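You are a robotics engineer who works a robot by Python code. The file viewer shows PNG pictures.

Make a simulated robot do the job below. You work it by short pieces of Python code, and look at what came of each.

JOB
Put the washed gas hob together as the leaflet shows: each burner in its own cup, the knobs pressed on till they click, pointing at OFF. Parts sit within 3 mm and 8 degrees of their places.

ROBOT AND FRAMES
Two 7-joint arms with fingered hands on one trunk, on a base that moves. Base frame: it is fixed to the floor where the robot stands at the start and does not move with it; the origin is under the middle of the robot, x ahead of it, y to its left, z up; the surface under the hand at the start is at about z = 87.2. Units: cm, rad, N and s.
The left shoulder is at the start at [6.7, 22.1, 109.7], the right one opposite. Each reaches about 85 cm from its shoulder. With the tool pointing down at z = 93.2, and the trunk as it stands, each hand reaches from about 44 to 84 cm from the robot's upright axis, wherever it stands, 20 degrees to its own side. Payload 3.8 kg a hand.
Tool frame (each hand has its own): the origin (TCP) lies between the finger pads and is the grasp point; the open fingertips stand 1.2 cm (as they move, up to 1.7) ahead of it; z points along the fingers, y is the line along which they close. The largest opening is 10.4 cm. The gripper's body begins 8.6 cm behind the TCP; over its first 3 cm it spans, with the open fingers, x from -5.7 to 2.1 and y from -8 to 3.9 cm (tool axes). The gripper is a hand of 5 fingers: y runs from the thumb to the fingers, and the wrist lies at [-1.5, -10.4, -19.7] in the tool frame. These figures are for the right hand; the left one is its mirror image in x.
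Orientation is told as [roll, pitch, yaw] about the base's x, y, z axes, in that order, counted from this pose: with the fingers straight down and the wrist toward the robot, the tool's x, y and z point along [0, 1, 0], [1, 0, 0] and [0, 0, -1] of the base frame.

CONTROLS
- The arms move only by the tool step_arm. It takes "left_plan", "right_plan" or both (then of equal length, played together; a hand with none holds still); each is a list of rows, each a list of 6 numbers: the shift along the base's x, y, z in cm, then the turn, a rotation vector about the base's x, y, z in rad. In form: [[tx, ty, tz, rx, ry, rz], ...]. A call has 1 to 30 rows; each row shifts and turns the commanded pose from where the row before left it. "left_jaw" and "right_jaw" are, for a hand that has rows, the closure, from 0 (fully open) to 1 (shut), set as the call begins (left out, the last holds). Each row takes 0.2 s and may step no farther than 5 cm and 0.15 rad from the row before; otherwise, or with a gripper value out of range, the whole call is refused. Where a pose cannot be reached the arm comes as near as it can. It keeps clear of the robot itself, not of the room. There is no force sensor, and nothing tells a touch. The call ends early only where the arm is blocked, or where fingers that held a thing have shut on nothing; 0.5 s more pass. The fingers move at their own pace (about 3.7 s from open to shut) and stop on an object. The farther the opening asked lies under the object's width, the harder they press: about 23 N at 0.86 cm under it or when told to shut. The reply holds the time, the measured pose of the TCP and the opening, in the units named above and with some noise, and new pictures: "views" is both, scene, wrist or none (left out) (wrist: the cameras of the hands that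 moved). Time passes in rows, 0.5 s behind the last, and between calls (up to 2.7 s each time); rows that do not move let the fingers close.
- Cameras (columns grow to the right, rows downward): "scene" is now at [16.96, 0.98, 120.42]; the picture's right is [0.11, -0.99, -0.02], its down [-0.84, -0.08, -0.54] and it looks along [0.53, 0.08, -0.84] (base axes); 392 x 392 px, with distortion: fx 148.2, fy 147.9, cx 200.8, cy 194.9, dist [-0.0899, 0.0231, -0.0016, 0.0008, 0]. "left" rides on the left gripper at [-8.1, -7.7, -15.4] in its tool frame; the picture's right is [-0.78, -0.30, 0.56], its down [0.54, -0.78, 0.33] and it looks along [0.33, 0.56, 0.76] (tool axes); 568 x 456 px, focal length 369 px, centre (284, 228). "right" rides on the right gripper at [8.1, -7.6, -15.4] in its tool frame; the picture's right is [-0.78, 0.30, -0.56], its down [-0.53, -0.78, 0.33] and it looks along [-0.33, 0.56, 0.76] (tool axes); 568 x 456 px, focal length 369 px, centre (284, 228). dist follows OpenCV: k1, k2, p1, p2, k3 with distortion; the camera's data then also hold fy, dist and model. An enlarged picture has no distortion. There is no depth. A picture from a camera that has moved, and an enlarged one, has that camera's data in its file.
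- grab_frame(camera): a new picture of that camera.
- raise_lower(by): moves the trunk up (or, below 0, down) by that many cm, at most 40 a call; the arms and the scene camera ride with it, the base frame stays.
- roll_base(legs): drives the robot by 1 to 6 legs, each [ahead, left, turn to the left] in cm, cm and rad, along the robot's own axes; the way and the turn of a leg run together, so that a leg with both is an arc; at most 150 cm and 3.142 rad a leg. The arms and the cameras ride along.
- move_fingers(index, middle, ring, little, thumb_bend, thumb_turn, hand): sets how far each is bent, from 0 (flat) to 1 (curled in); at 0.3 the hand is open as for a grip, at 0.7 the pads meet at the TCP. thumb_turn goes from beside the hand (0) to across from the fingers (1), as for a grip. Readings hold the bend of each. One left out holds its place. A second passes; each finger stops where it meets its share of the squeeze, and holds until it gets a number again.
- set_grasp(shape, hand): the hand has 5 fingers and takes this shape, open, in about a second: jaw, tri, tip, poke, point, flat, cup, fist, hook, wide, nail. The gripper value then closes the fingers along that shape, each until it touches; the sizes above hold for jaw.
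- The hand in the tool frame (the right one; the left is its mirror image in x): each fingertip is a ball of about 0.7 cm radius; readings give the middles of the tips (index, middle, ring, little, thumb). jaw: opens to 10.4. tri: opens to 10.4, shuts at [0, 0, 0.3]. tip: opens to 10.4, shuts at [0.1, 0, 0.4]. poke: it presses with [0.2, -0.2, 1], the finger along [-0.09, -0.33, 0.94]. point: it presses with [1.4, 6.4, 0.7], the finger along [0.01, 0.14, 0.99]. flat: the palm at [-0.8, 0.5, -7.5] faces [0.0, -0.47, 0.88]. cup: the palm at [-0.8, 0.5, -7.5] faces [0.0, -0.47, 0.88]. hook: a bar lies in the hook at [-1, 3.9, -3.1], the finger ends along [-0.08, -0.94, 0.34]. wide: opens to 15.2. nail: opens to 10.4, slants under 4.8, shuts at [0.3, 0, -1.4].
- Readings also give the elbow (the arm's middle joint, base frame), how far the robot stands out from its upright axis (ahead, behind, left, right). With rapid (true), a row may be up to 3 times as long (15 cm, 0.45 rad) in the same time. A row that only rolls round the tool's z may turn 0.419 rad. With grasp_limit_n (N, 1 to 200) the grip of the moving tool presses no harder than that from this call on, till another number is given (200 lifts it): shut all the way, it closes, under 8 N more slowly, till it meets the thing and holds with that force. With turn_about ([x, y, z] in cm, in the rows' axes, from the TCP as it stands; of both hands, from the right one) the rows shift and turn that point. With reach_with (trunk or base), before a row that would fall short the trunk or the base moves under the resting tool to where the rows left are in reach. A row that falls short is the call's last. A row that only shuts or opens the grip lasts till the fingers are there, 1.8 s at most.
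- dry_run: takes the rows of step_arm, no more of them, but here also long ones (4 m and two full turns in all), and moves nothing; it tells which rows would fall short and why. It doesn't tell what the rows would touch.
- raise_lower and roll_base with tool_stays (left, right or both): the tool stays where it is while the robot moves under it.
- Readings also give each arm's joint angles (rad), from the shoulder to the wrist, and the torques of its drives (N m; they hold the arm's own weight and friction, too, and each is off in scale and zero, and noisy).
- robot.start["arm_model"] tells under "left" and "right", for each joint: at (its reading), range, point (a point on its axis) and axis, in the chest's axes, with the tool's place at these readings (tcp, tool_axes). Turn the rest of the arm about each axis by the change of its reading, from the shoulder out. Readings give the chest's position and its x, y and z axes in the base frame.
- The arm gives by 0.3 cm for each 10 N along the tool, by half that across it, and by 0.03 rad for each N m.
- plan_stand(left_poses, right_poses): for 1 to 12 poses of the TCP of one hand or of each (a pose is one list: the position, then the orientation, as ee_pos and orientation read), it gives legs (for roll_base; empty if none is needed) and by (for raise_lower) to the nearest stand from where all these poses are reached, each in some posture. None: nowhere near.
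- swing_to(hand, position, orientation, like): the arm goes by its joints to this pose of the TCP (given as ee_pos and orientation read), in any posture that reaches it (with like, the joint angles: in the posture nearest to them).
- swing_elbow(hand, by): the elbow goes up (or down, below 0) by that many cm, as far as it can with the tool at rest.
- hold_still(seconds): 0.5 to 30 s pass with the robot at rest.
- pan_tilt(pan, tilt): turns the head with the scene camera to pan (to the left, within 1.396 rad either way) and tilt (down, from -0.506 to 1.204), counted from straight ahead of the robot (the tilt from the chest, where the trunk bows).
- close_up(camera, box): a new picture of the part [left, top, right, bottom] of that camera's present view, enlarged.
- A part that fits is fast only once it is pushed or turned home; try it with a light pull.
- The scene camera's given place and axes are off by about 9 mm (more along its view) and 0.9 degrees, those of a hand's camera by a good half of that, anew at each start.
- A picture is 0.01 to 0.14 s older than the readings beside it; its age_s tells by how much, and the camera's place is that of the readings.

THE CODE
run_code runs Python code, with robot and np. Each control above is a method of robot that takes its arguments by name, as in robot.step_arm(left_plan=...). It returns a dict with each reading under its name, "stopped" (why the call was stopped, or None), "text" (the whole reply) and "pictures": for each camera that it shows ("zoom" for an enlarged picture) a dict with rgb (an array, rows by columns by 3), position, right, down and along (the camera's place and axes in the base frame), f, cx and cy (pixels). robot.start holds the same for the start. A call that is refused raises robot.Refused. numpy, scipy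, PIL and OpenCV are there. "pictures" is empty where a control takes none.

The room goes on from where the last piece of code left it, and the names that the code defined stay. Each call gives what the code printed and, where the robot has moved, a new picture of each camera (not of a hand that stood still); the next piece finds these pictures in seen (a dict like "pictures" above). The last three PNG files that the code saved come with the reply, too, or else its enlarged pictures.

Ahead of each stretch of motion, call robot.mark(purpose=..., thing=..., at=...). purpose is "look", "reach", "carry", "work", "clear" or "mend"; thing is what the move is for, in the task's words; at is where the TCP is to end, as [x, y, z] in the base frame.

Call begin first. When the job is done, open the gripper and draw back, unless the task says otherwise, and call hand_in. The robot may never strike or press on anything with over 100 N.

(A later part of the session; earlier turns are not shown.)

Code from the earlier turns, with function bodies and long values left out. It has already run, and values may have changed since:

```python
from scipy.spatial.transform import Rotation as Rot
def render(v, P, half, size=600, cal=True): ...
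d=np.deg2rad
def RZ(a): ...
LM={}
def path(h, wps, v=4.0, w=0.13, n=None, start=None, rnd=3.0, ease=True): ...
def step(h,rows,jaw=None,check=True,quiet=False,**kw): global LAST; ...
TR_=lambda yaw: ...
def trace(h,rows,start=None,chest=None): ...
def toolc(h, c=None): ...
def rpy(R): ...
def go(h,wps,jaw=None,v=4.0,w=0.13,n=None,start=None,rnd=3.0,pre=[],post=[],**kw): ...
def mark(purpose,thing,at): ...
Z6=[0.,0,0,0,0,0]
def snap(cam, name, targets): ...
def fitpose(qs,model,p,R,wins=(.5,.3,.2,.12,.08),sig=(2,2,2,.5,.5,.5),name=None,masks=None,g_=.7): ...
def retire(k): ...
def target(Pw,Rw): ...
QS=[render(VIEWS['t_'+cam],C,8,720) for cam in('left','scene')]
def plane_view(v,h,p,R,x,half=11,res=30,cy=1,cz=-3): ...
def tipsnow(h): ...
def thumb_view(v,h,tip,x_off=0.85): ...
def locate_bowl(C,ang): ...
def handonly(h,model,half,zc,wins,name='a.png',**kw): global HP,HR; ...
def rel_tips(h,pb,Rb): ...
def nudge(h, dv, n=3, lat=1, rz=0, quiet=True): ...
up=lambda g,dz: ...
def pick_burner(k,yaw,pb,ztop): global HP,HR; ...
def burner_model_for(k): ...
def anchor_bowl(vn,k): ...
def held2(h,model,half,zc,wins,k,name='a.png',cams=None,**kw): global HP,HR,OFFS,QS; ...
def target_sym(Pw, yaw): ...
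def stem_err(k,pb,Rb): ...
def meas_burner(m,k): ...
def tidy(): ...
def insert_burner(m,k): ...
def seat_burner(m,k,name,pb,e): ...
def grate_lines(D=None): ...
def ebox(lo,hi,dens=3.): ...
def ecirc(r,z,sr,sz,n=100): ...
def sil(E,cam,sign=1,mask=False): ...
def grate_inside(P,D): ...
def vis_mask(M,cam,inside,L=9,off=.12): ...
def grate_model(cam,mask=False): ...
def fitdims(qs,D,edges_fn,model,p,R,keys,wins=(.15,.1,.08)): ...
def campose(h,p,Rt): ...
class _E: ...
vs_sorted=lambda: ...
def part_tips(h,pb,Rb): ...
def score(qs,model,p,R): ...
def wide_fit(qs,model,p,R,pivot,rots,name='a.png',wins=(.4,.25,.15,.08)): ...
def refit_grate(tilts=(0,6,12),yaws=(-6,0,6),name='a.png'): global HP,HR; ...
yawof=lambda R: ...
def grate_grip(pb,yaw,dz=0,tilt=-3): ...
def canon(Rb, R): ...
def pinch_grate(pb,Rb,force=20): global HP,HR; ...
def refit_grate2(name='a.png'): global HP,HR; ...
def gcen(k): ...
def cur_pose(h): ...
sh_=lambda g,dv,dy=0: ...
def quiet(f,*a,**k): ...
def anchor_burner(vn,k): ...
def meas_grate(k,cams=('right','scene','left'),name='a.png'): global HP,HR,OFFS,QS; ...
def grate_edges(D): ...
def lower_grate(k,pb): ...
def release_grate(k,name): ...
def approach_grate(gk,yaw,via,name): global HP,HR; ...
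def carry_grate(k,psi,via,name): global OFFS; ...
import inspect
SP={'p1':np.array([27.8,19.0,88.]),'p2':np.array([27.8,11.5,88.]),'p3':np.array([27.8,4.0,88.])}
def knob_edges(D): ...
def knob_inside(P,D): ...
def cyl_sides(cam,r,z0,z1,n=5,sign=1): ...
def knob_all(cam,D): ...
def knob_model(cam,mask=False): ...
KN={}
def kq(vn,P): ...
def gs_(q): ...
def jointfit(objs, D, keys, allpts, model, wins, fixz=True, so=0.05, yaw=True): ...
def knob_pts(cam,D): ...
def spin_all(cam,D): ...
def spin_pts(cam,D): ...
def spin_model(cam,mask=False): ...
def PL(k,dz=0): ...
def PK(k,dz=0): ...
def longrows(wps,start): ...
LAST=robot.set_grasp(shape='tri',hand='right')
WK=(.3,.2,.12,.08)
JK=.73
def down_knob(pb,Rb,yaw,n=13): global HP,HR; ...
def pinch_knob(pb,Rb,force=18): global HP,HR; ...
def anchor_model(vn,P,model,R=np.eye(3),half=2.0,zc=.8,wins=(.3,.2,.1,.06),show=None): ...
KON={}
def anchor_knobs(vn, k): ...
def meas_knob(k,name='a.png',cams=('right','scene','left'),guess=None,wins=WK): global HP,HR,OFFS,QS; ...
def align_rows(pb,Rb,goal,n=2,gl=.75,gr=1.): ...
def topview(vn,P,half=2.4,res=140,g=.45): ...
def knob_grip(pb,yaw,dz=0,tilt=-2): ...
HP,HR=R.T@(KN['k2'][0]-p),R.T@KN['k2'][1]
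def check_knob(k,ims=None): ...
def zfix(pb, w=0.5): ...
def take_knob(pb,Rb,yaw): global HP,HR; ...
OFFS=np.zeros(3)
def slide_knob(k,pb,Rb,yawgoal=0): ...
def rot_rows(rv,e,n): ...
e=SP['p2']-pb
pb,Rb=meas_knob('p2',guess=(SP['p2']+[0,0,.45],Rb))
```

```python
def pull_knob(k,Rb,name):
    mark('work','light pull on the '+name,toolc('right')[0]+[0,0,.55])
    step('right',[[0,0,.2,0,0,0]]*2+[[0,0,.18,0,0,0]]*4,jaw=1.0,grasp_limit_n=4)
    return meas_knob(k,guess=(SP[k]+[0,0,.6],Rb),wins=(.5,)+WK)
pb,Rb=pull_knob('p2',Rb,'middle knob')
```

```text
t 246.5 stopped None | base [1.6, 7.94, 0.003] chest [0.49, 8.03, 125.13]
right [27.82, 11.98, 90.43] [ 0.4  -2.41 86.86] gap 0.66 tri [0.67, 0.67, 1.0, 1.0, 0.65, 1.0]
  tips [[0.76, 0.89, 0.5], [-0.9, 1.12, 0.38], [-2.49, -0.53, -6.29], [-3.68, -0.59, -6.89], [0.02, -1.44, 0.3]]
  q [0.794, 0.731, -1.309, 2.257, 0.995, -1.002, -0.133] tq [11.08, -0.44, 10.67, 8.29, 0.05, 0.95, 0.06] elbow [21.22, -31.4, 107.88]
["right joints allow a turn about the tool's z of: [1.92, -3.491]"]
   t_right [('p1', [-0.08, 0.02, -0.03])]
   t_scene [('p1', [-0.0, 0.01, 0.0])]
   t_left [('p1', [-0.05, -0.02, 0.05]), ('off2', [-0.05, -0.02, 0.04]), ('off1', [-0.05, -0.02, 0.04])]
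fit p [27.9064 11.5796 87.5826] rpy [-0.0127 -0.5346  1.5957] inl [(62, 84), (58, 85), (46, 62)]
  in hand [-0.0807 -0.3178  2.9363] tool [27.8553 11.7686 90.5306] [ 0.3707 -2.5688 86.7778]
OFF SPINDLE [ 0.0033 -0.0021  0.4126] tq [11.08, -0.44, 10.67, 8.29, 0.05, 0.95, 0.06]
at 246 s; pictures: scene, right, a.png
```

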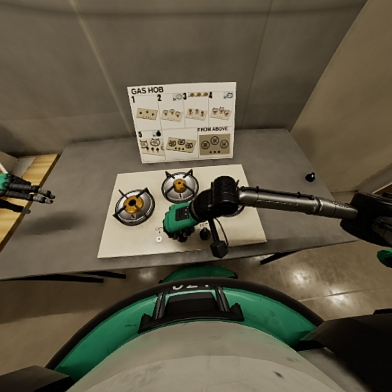

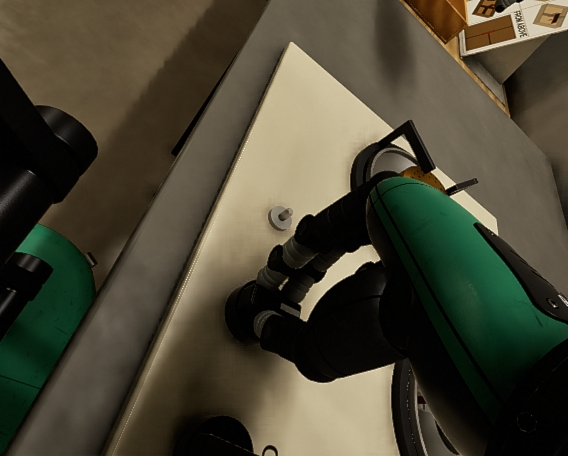

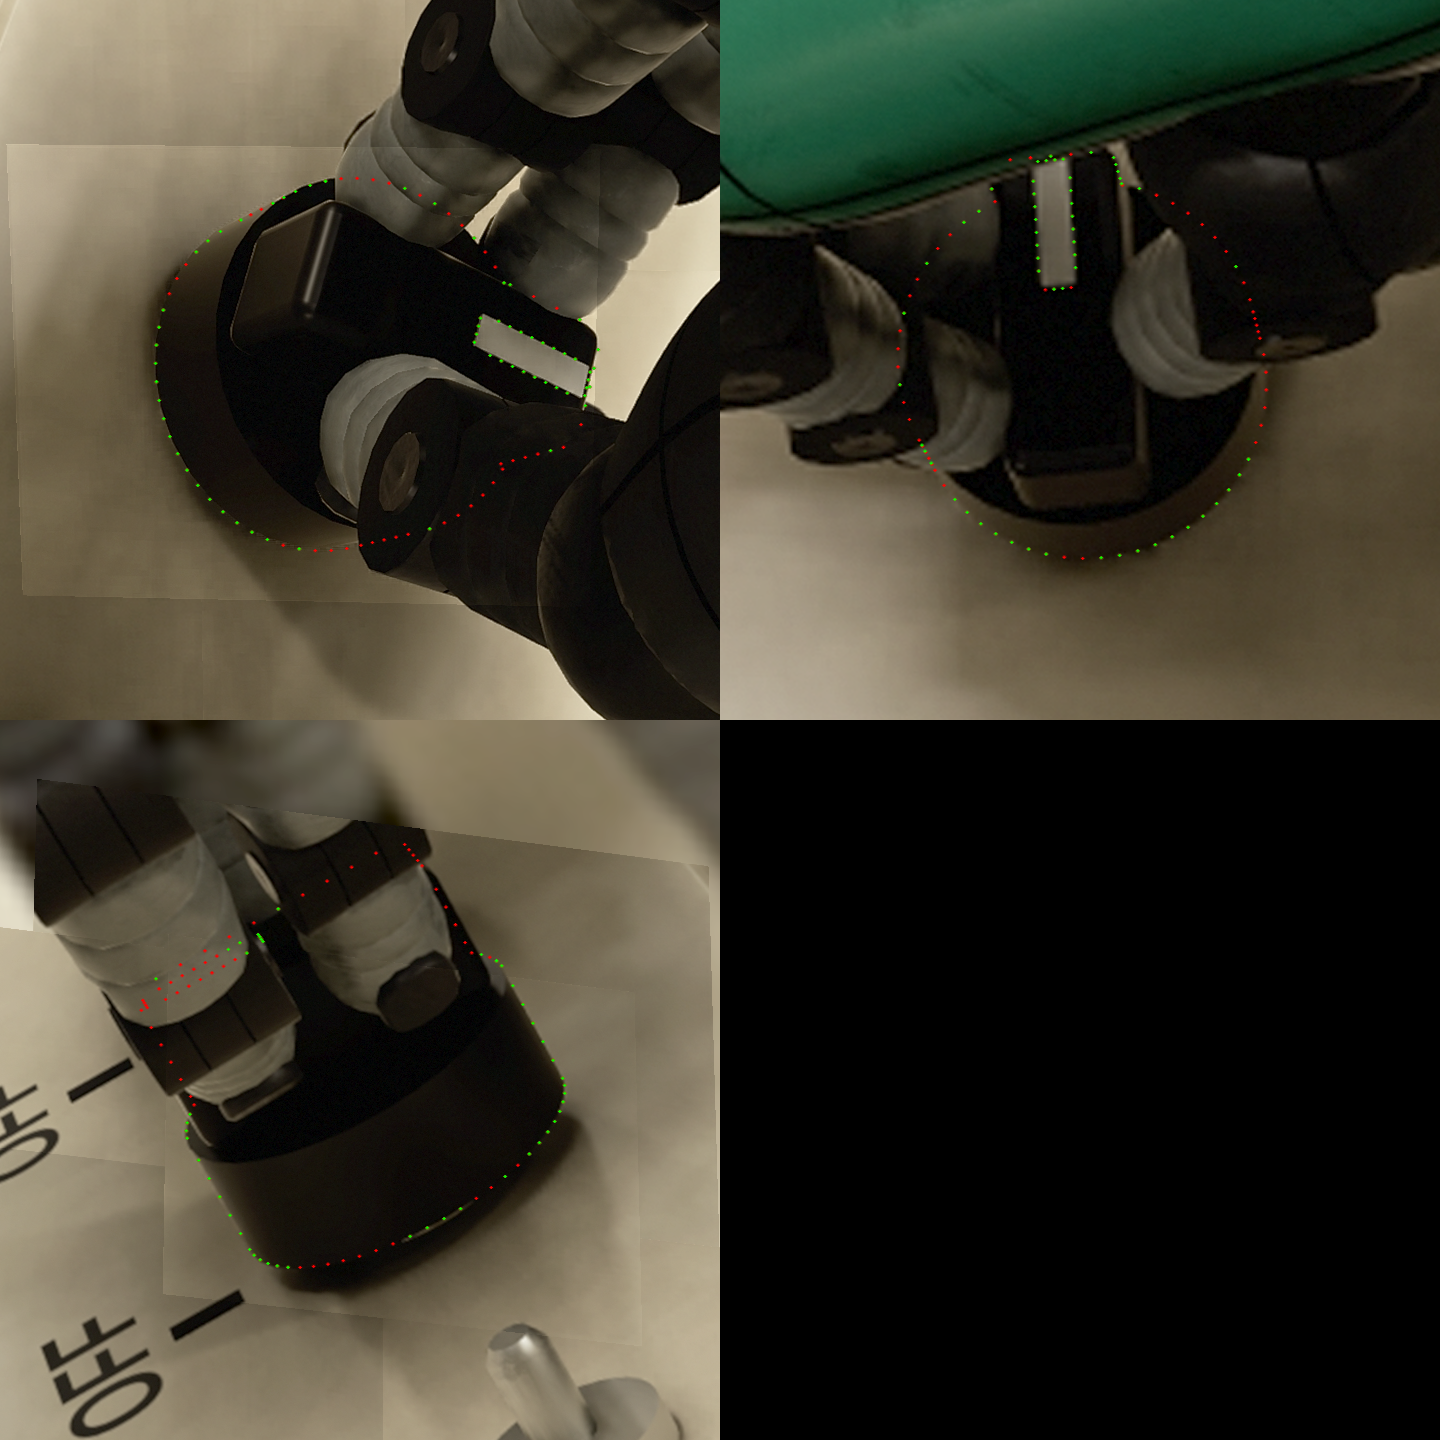

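```python
KON['p2']=(pb,Rb); c=cur_pose('right'); g=PK('k3')
mid=(np.array([28.6,-12,94.]),82,c[2])
st=(c[0]+[0,0,.15],toolc('right')[1])
rowsA=[Z6,[0,0,.15,0,0,0]]+path('right',[sh_(c,[0,0,2.9]),sh_(c,[0,-4,3.3]),mid],v=3.6,rnd=1.2,start=st)
rowsB=path('right',[([36,-27,94],40,0*c[2]),([44,-38,93.5],-40,0*c[2]),sh_(up(g,3.6),[0,0,0],12),up(g,2.0)],v=4.2,w=.14,rnd=2,n=30,start=(mid[0],Rot.from_rotvec(mid[2]).as_matrix()@TR_(mid[1])))
print(np.round(np.cumsum(np.array(rowsA)[:,:3],0),1).tolist(), np.linalg.norm(np.array(rowsB)[:,3:],axis=1).max()); trace('right',rowsA+rowsB)
assert np.linalg.norm(np.array(rowsB)[:,3:],axis=1).max()<.15
mark('clear','middle knob',mid[0]); step('right',rowsA,jaw=JK,quiet=True,grasp_limit_n=10)
mark('reach','last knob',g[0]); step('right',rowsB)
p,R=toolc('right'); HP,HR=R.T@(KN['k3'][0]-p),R.T@KN['k3'][1]
pb,Rb=handonly('right',knob_model,3.8,1.4,(.45,)+WK,sig=(2,2,.1,.005,.005,.1)); part_tips('right',pb,Rb); print(pb-KN['k3'][0])
check_knob('p2');
```

```text
[[0.0, 0.0, 0.0], [0.0, 0.0, 0.2], [0.0, -0.0, 1.7], [0.0, -2.0, 3.1], [0.0, -5.5, 3.3], [0.2, -9.0, 3.3], [0.3, -12.4, 3.4], [0.4, -15.9, 3.4], [0.5, -19.4, 3.4], [0.6, -22.2, 3.4], [0.7, -23.8, 3.4]] 0.1316420363362043
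0.27@28 0.26@28 0.24@24 0.18@20 0.13@16 0.09@12 0.07@8 0.07@8 0.08@12 0.10@16 0.12@20 0.13@20 0.16@20 0.19@16 0.23@16 0.27@16 0.31@16 0.32@12 0.32@8 0.32@4 0.32@4 0.32@4 0.33@4 0.34@4 0.36@4 0.39@8 0.42@8 0.46@20 0.50@44 0.54@64 0.59@84 0.61@92 0.53@92 0.51@96 0.46@100 0.44@100 0.43@104 0.39@104 0.39@108 0.37@108 0.38@112
t 256.9 stopped None | base [1.61, 7.94, 0.003] chest [0.45, 7.99, 125.18]
right [48.06, -44.89, 91.01] [  -0.52   -1.89 -133.04] gap 2.83 tri [0.59, 0.59, 0.95, 0.96, 0.59, 1.0]
  tips [[0.78, 2.14, 0.34], [-0.92, 2.13, 0.44], [-2.42, -0.67, -5.62], [-3.66, -0.8, -6.23], [0.04, -2.2, 0.3]]
  q [0.995, 0.89, -0.951, 1.061, 0.712, -1.972, 2.311] tq [14.8, 4.73, 7.8, 3.46, -0.56, -0.46, -0.02] elbow [21.86, -35.45, 114.21]
["right joints allow a turn about the tool's z of: [0.524, -2.269]"]
fit p [ 47.9736 -44.8822  85.9065] rpy [ -0.1513   0.1379 136.2596] inl [(86, 97)]
  in hand [ 0.1198 -0.1329  4.9848]
  tips in part: [[-0.74, 2.09, 4.72], [0.96, 2.11, 4.64], [0.05, -2.24, 4.61]]
[-0.1321 -0.0393 -0.0935]
   u_scene [('p1', [-0.01, 0.01, -0.0]), ('off1', [-0.01, -0.0, -0.0])]
   u_left [('p1', [-0.05, -0.02, 0.05]), ('off2', [-0.05, -0.02, 0.04]), ('off1', [-0.05, -0.02, 0.03])]
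fit p [27.8967 11.5718 87.5878] rpy [-0.2214  0.3518  1.7099] inl [(85, 96), (60, 71)]
p2 [-0.0064 -0.0099  0.4178]
at 257 s; pictures: scene, right, a.png, c.png
```

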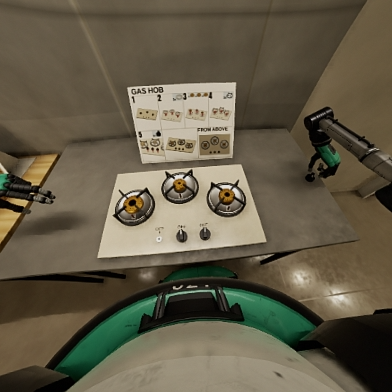

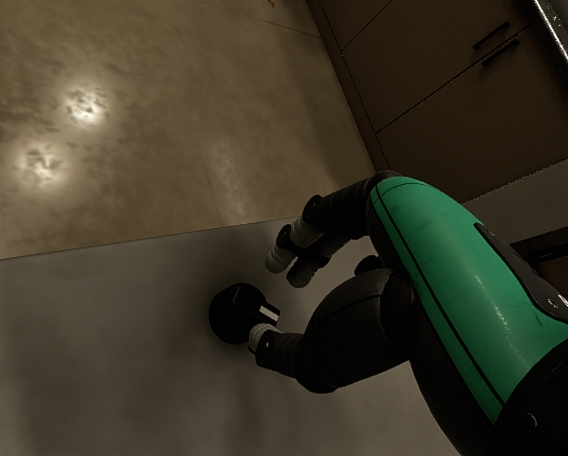

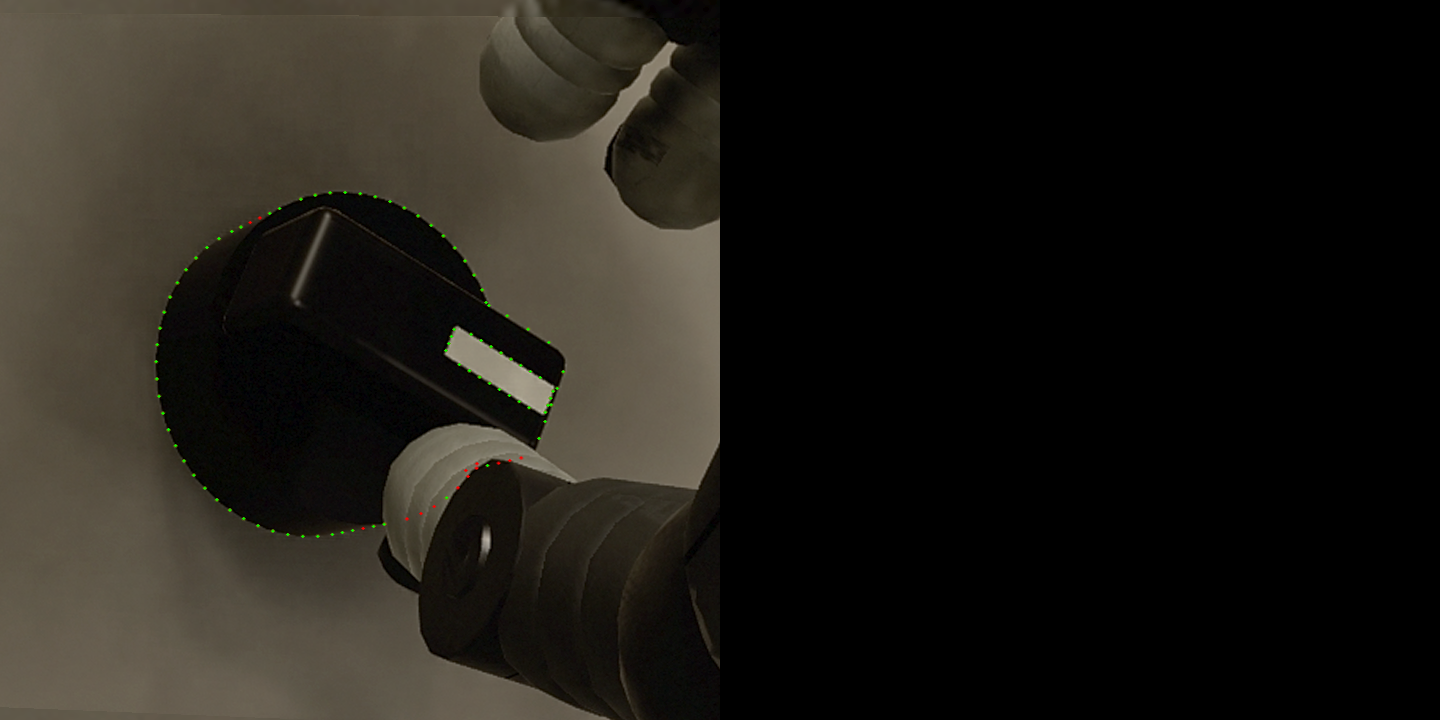

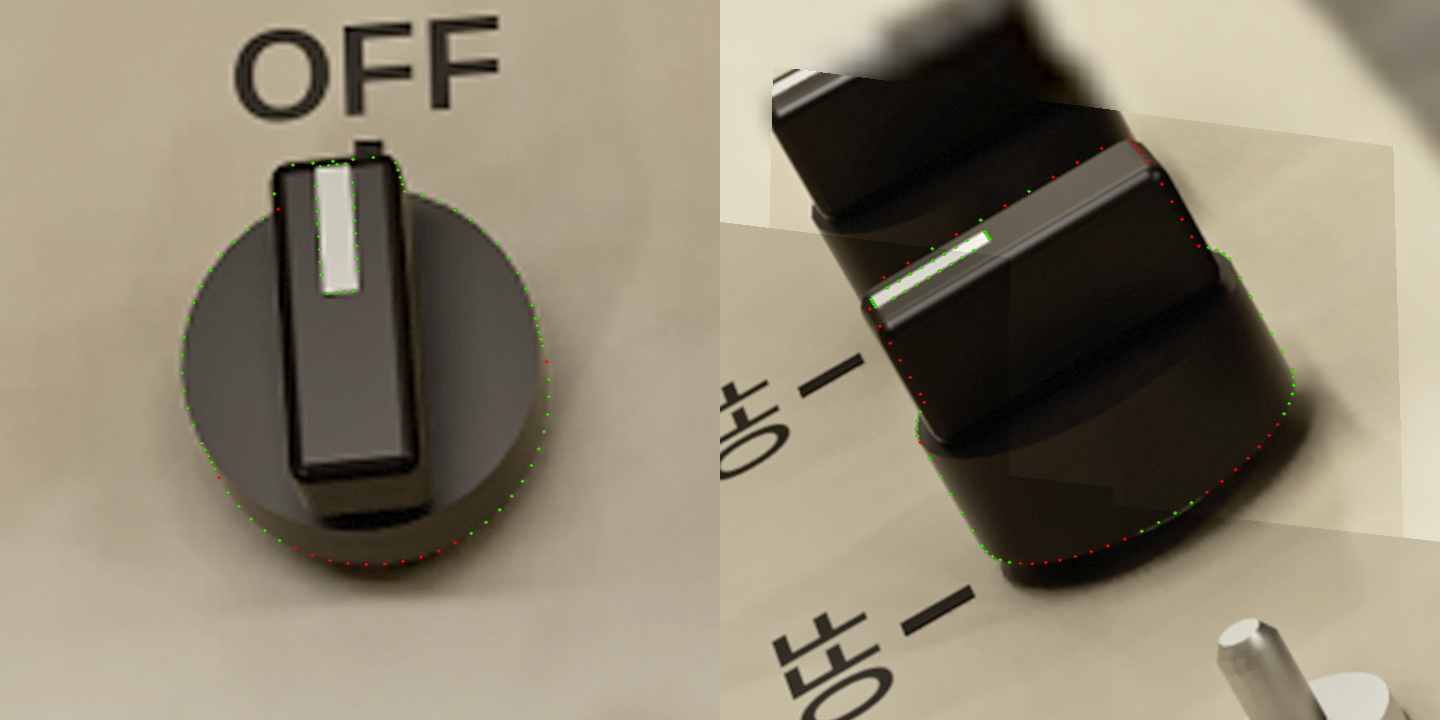

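```python
pb=zfix(pb); go('right',[knob_grip(pb,-133.4,.0)],n=4,quiet=True)
p,R=toolc('right'); HP,HR=R.T@(pb-p),R.T@Rb
pb,Rb=handonly('right',knob_model,3.8,1.4,WK,sig=(2,2,.1,.005,.005,.1),name='b.png'); pb=zfix(pb); part_tips('right',pb,Rb)
T=(p+np.array(LAST['right_fingertips'])[[0,1,4,4]]@R.T-pb)@Rb; e=Rb@(np.array([0,0,2.32])-T.mean(0)); print(e)
if abs(e[2])>.12 or np.hypot(*e[:2])>.25: step('right',[[float(t) for t in np.r_[e*.8,0,0,0]]],quiet=True); HP=HP-R.T@e*.8
step('right',[Z6],jaw=1.0,grasp_limit_n=10)
pb,Rb=handonly('right',knob_model,3.8,1.4,WK,sig=(2,2,.3,.1,.1,.1)); part_tips('right',pb,Rb)
```

```text
toolc [ 47.8468 -45.0442  88.7679] [   0.1395   -2.148  -133.0755] err [-0.1279 -0.1354  0.1231]
fit p [ 47.9392 -45.0773  85.8842] rpy [ -0.2715  -0.0693 135.6642] inl [(86, 95)]
  in hand [ 0.0831 -0.147   2.8804]
  tips in part: [[-0.71, 2.19, 2.58], [0.99, 2.22, 2.47], [0.12, -2.13, 2.43]]
[ 0.12   -0.0656 -0.1598]
t 260.4 stopped None | base [1.61, 7.94, 0.003] chest [0.44, 7.99, 125.18]
right [47.96, -44.86, 88.82] [   0.23   -2.01 -133.1 ] gap 0.8 tri [0.66, 0.67, 0.99, 1.0, 0.67, 1.0]
  tips [[0.8, 1.12, 0.37], [-0.87, 0.98, 0.46], [-2.53, -0.69, -6.06], [-3.61, -0.69, -6.61], [0.06, -1.16, 0.31]]
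  q [0.969, 0.866, -0.955, 1.021, 0.695, -1.922, 2.325] tq [13.6, 4.67, 7.83, 3.72, -0.46, -0.44, 0.03] elbow [22.06, -34.74, 113.37]
["right joints allow a turn about the tool's z of: [0.524, -2.094]"]
fit p [ 47.9177 -44.9435  85.8906] rpy [ -0.8412  -0.0381 132.5416] inl [(72, 84)]
  in hand [-0.0579 -0.0793  2.7935]
  tips in part: [[-0.93, 1.0, 2.49], [0.75, 0.99, 2.38], [-0.02, -1.22, 2.42]]
at 260 s; pictures: scene, right, b.png, a.png
```

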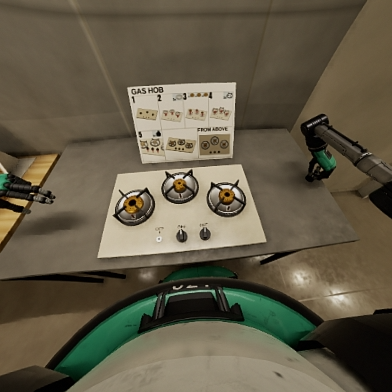

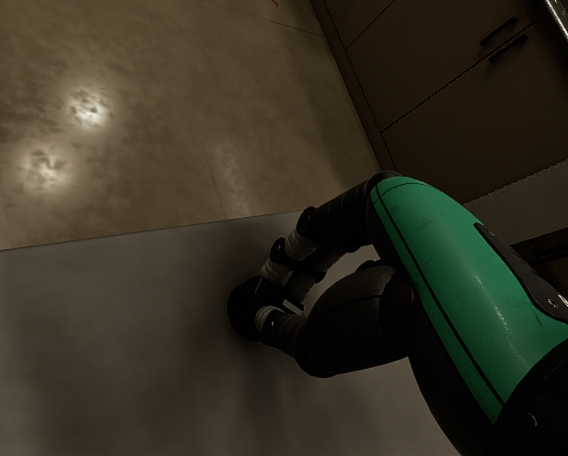

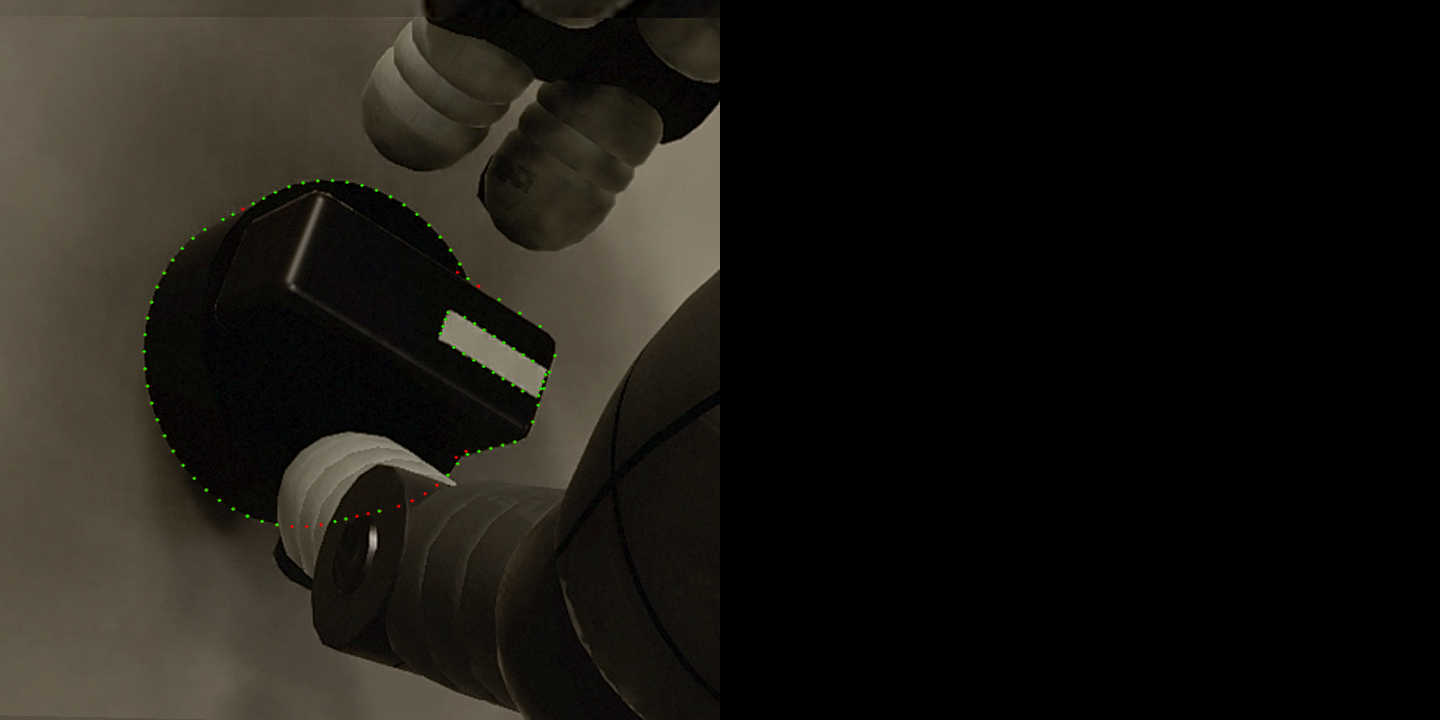

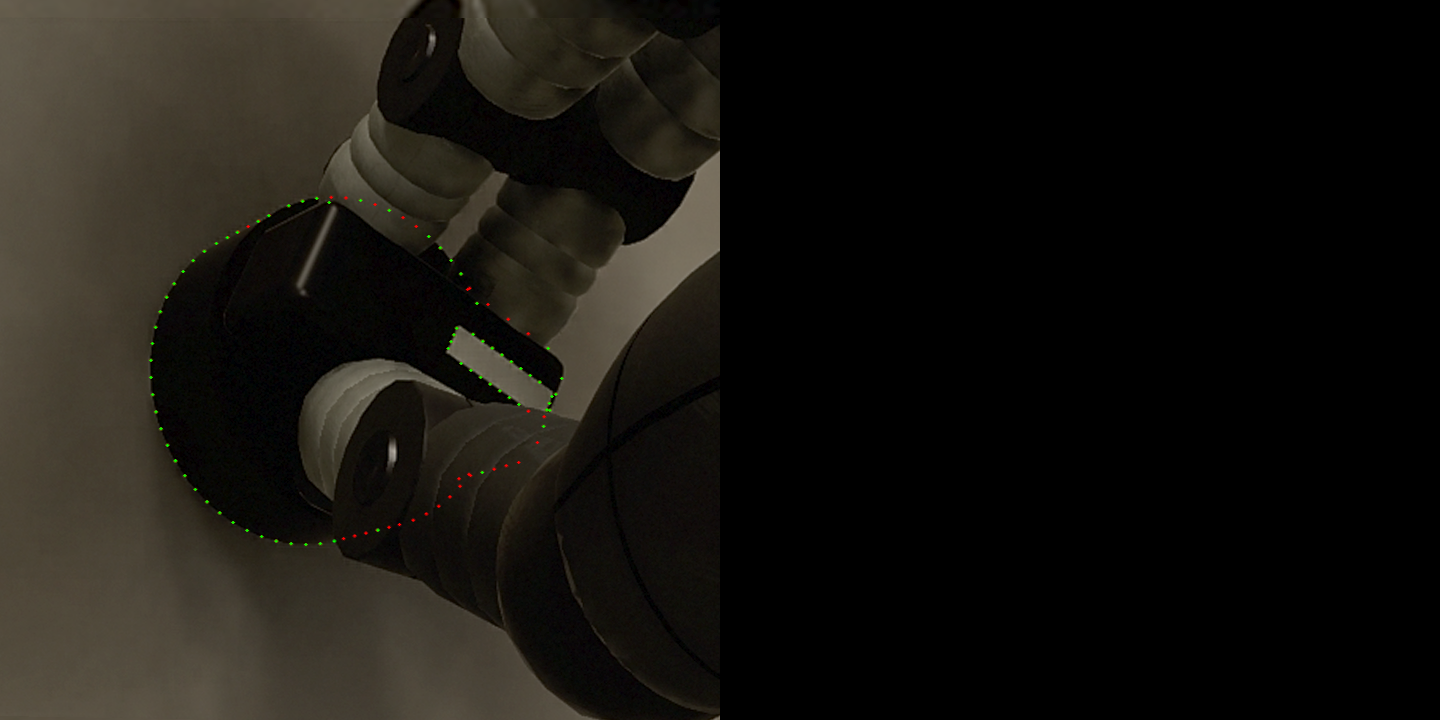

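```python
def meas_knob(k,name='a.png',guess=None,wins=WK):
    global HP,HR,QS,OFFS
    p,R=toolc('right'); pb=p+R@HP; Rb=R@HR; QS=[]
    if guess is not None: pb,Rb=guess
    C=pb+Rb@[0,0,.8]
    for cam in ('scene','left'):
        v=snap(cam,'t_'+cam,[(C,3.9)]+[(SP[j]+[0,0,.6],2.4) for j in SP if j not in KON]+[(LM[j]['P'],2.8) for j in ('off1','off2','off3')])
        if cam=='left': anchor_knobs('t_'+cam,k)
        else: v['ex']=np.array([-.005,.01,0,0,0,0])
        QS.append(render(v,C,3.6,720))
    pb,Rb=fitpose(QS,knob_model,pb,Rb,wins=wins,sig=(2,2,2,.05,.05,.1))
    v=snap('right','t_right',[(C,3.9)]); e,fr=anchor_model('t_right',pb,knob_model,Rb,half=3.6); v['ex']=np.r_[e,0,0,0]; OFFS=e; print('   right',e,fr)
    QS=[render(v,C,3.6,720)]+QS
    pb,Rb=fitpose(QS,knob_model,pb,Rb,wins=(.2,.12,.08),name=name); HP,HR=R.T@(pb-OFFS-p),R.T@Rb
    print('  in hand',HP,'tool',p+OFFS,rpy(R)); print('OFF SPINDLE',pb-SP[k],'tq',LAST['right_joint torques']); return pb,Rb
mark('carry','knob to the left spindle',PL('p1')[0]); OFFS=np.zeros(3)
c=cur_pose('right'); tg=target(np.r_[SP['p1'][:2],89.3],RZ(d(-1.))); print(tg)
mid=(np.array([28.6,-12,94.5]),82,tg[2])
rows=path('right',[sh_(c,[0,0,2.0],5),([44,-38,92.5],-40,0*c[2]),([36,-27,94],40,0*c[2]),mid],v=4.2,w=.14,rnd=1.5,n=30,start=toolc('right')); print(np.linalg.norm(np.array(rows)[:,3:],axis=1).max(),np.round(rows[:3],2)); trace('right',rows)
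step('right',rows)
pb,Rb=handonly('right',knob_model,3.8,1.4,WK,sig=(2,2,.3,.1,.1,.1),name='b.png'); assert pb[2]>91.2 and Rb[2,2]>.99
tg=target(np.r_[SP['p1'][:2],89.3],RZ(d(-1.)))
rows=path('right',[(np.array([28,0,94.6]),tg[1],tg[2]),sh_(tg,[0,-3,2.4]),sh_(tg,[0,0,.8]),tg],v=3.6,w=.12,rnd=1.5,start=toolc('right')); trace('right',rows)
step('right',rows); pb,Rb=meas_knob('p1',wins=(.4,)+WK)
```

```text
(array([27.8574, 18.9989, 92.0939]), np.float64(93.39323365410553), array([0.053 , 0.0066, 0.0001]))
0.13180562556197342 [[-0.01  0.01  1.32  0.    0.    0.06]
 [-0.2   0.34  0.77  0.    0.    0.11]
 [-0.34  0.6   0.16  0.01  0.    0.13]]
0.38@108 0.40@108 0.40@104 0.44@104 0.45@100 0.50@100 0.52@96 0.57@96 0.61@92 0.60@84 0.56@68 0.52@44 0.48@16 0.44@8 0.41@8 0.38@8 0.36@4 0.34@4 0.33@4 0.33@4 0.32@4 0.32@8 0.33@16 0.31@16 0.27@16 0.23@20 0.19@20 0.16@20 0.13@20 0.12@20
t 266.9 stopped None | base [1.61, 7.94, 0.003] chest [0.46, 8.0, 125.12]
right [28.69, -12.04, 94.47] [ 0.69 -3.04 81.82] gap 0.76 tri [0.67, 0.67, 1.0, 1.0, 0.67, 1.0]
  tips [[0.86, 1.05, 0.44], [-0.87, 0.98, 0.46], [-2.52, -0.41, -6.51], [-3.66, -0.62, -7.05], [-0.06, -1.32, 0.28]]
  q [0.675, 1.67, -1.068, 2.393, 1.915, -0.728, -0.998] tq [4.53, 4.91, 7.86, 2.7, 0.32, 0.37, 0.03] elbow [5.53, -43.07, 125.71]
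["right joints allow a turn about the tool's z of: [0.349, -3.142]"]
fit p [ 28.6078 -12.0058  91.5888] rpy [  1.2794   1.9809 -10.1604] inl [(71, 87)]
  in hand [-0.0284 -0.0344  2.8534]
0.11@16 0.09@16 0.07@12 0.08@12 0.10@12 0.13@16 0.17@20 0.22@28 0.29@32 0.36@40 0.40@44
t 269.5 stopped None | base [1.61, 7.94, 0.003] chest [0.45, 7.99, 125.11]
right [27.98, 19.21, 92.13] [-1.03 -1.55 91.21] gap 0.76 tri [0.67, 0.67, 1.0, 1.0, 0.67, 1.0]
  tips [[0.86, 1.05, 0.44], [-0.87, 0.98, 0.46], [-2.52, -0.41, -6.51], [-3.66, -0.62, -7.05], [-0.06, -1.32, 0.28]]
  q [0.829, 0.431, -1.311, 2.108, 0.942, -1.143, -0.108] tq [9.52, -1.18, 8.5, 7.35, 0.0, 0.7, -0.03] elbow [24.6, -23.78, 105.61]
["right joints allow a turn about the tool's z of: [1.745, -3.316]"]
   t_left [('p1', [-0.06, -0.03, 0.05]), ('off1', [-0.05, -0.02, 0.03]), ('off3', [-0.05, -0.02, 0.04])]
fit p [27.9223 19.0884 89.3762] rpy [-0.329  0.101 14.72 ] inl [(53, 76), (68, 85)]
   right [ 0.0789 -0.0374  0.021 ] 0.46
fit p [27.9227 19.0898 89.378 ] rpy [-0.3767  0.0772 14.6852] inl [(55, 80), (53, 77), (68, 82)]
  in hand [-0.0166 -0.0481  2.8179] tool [27.8572 19.0647 92.1955] [-1.004  -1.4611 91.2057]
OFF SPINDLE [0.0213 0.0185 2.208 ] tq [9.52, -1.18, 8.5, 7.35, 0.0, 0.7, -0.03]
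at 269 s; pictures: scene, right, b.png, a.png
```

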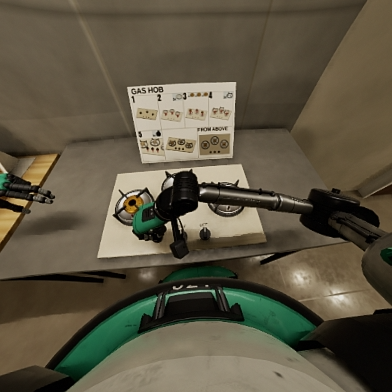

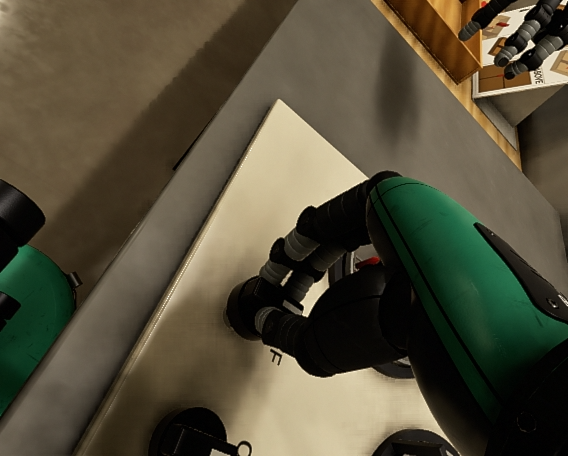

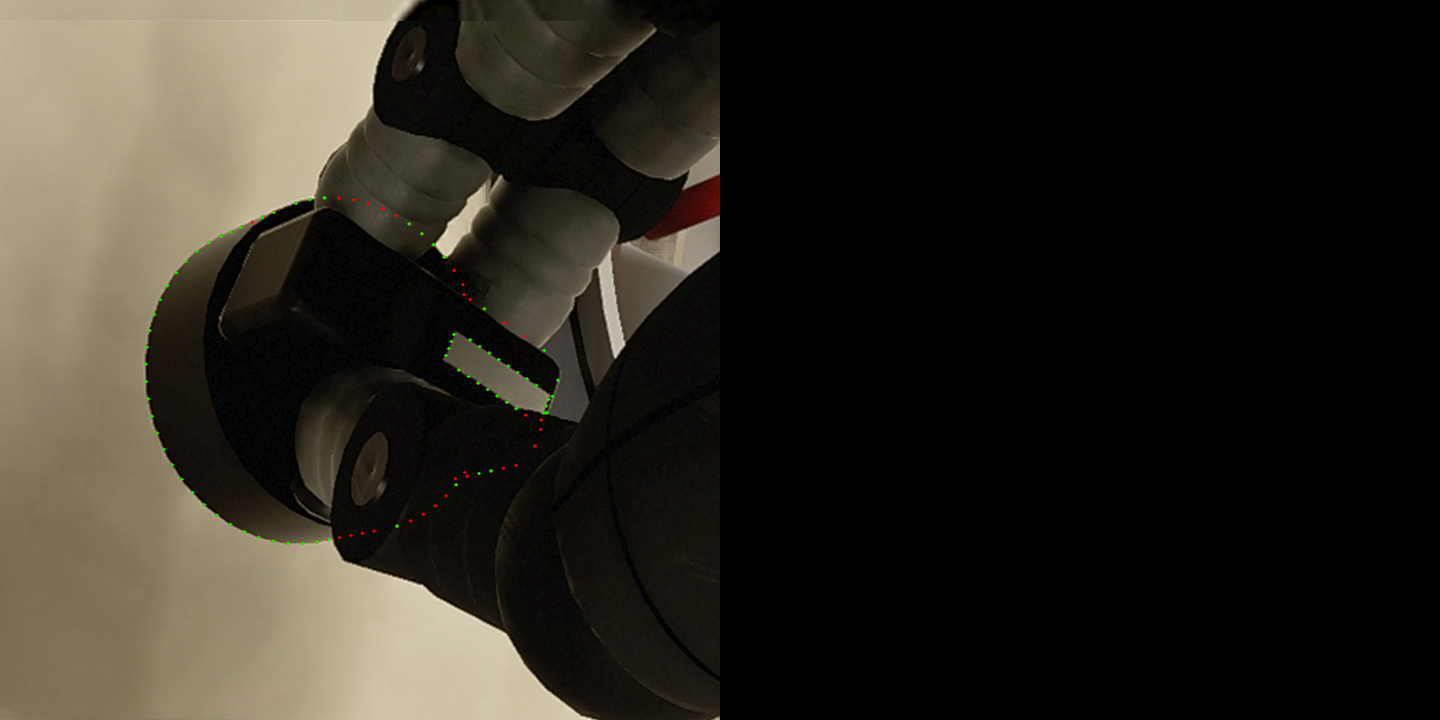

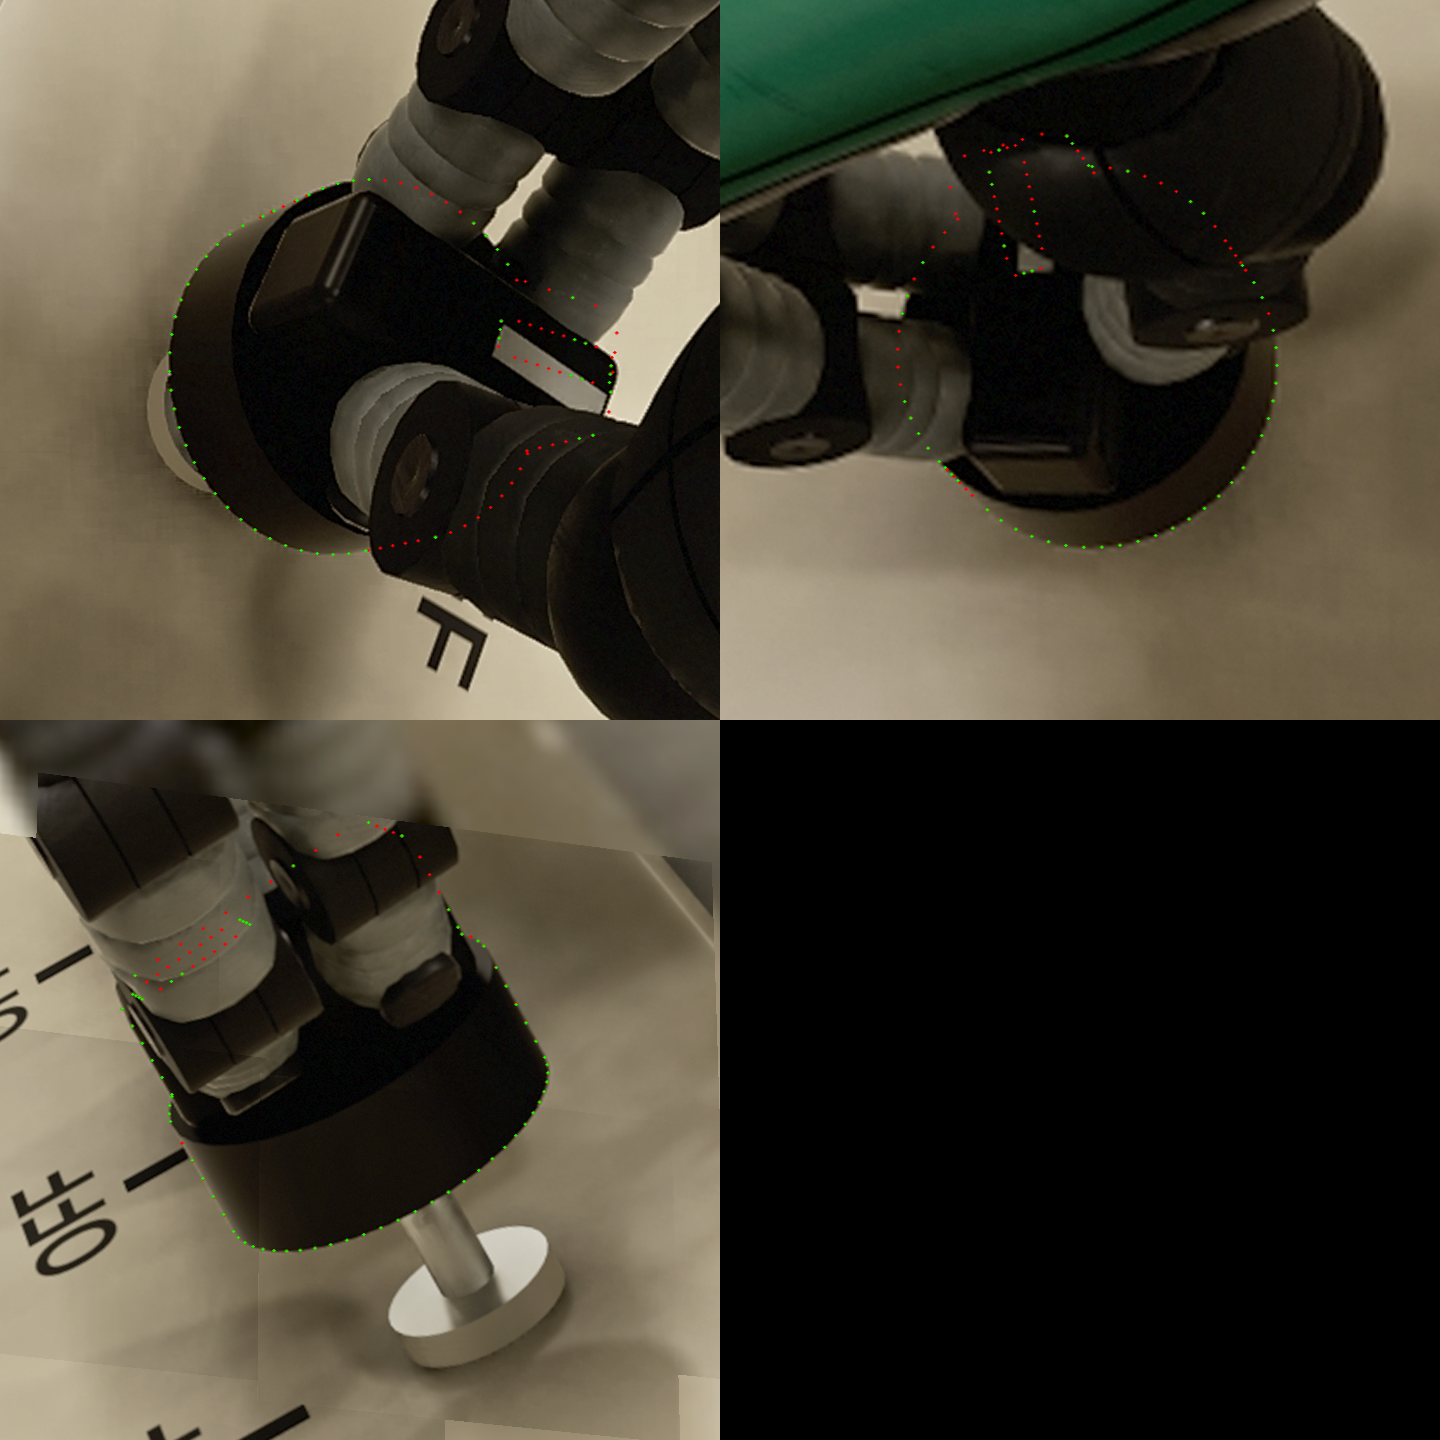

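```python
exec(inspect.getsource(meas_knob).replace("sig=(2,2,2,.05,.05,.1)","sig=(2,2,2,.05,.05,.001)").replace("wins=(.2,.12,.08),name=name","wins=(.25,.2,.12,.08),name=name"))
pb,Rb=meas_knob('p1',guess=(pb,RZ(d(-1))),name='b.png'); e=SP['p1']-pb
if np.hypot(*e[:2])<.1 and abs(yawof(Rb))<2.5:
    mark('work','press the knob on the left spindle',PL('p1')[0])
    nudge('right',[e[0]*.7,e[1]*.7,1.7+e[2]],2,1); pb,Rb=meas_knob('p1',name='b.png'); e=SP['p1']-pb; print(LAST['right_fingertips'])
    if np.hypot(*e[:2])<.16 and abs(yawof(Rb))<2.5:
        dz=(.9+e[2]+.1)/4
        step('right',[[float(e[0]*.8),float(e[1]*.8),-.02,0,0,0],[0,0,-.08,0,0,0]]+[[0,0,float(dz),0,0,0]]*4,quiet=True); pb,Rb=meas_knob('p1',wins=(.4,)+WK); print(LAST['right_fingertips'])
```

```text
t_left [('p1', [-0.06, -0.02, 0.05]), ('off1', [-0.05, -0.02, 0.03]), ('off3', [-0.05, -0.02, 0.04])]
fit p [27.921  19.0996 89.3741] rpy [-0.0372 -0.1767 -0.9975] inl [(57, 78), (55, 81)]
   right [ 0.0714 -0.027   0.0221] 0.65
fit p [27.9196 19.0978 89.375 ] rpy [-0.1136 -0.1535 -1.2502] inl [(67, 89), (52, 79), (53, 81)]
  in hand [-0.021  -0.0507  2.822 ] tool [27.8497 19.0751 92.1966] [-1.004  -1.4611 91.2057]
OFF SPINDLE [0.0182 0.0265 2.205 ] tq [9.52, -1.18, 8.5, 7.35, 0.0, 0.7, -0.03]
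   t_left [('p1', [-0.05, -0.02, 0.05]), ('off1', [-0.05, -0.02, 0.03]), ('off2', [-0.06, -0.02, 0.03])]
fit p [27.8539 19.0293 88.851 ] rpy [-0.2535 -0.5391 -1.3267] inl [(49, 77), (66, 84)]
   right [0.0856 0.0183 0.0507] 0.46
fit p [27.8575 19.0345 88.8466] rpy [ 0.0129 -0.698  -0.5004] inl [(58, 86), (45, 72), (65, 86)]
  in hand [ 0.0331 -0.1368  2.6694] tool [27.8414 19.0963 91.5189] [-1.0295 -1.6026 91.1261]
OFF SPINDLE [-0.0439 -0.0368  1.6766] tq [9.56, -1.04, 8.29, 6.62, -0.07, 0.68, 0.02]
[[0.86, 1.05, 0.44], [-0.87, 0.98, 0.46], [-2.52, -0.41, -6.51], [-3.66, -0.62, -7.05], [-0.06, -1.32, 0.28]]
   t_left [('off1', [-0.05, -0.02, 0.03]), ('off2', [-0.05, -0.02, 0.04])]
fit p [27.9665 19.0211 88.0952] rpy [-0.1553  0.2949 -0.3579] inl [(50, 77), (58, 85)]
   right [0.0414 0.0045 0.0223] 0.56
fit p [27.9685 19.0371 88.0941] rpy [ 0.2185  0.157  -0.5171] inl [(65, 90), (52, 75), (57, 85)]
  in hand [ 0.0171 -0.0702  2.7773] tool [27.933  19.0278 90.8721] [-1.0876 -1.6248 91.2615]
OFF SPINDLE [ 0.0671 -0.0342  0.9241] tq [10.13, -1.1, 8.53, 6.76, 0.0, 0.65, -0.04]
[[0.86, 1.05, 0.44], [-0.87, 0.98, 0.46], [-2.52, -0.41, -6.51], [-3.66, -0.62, -7.05], [-0.06, -1.32, 0.28]]
at 272 s; pictures: scene, right, b.png, a.png
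```

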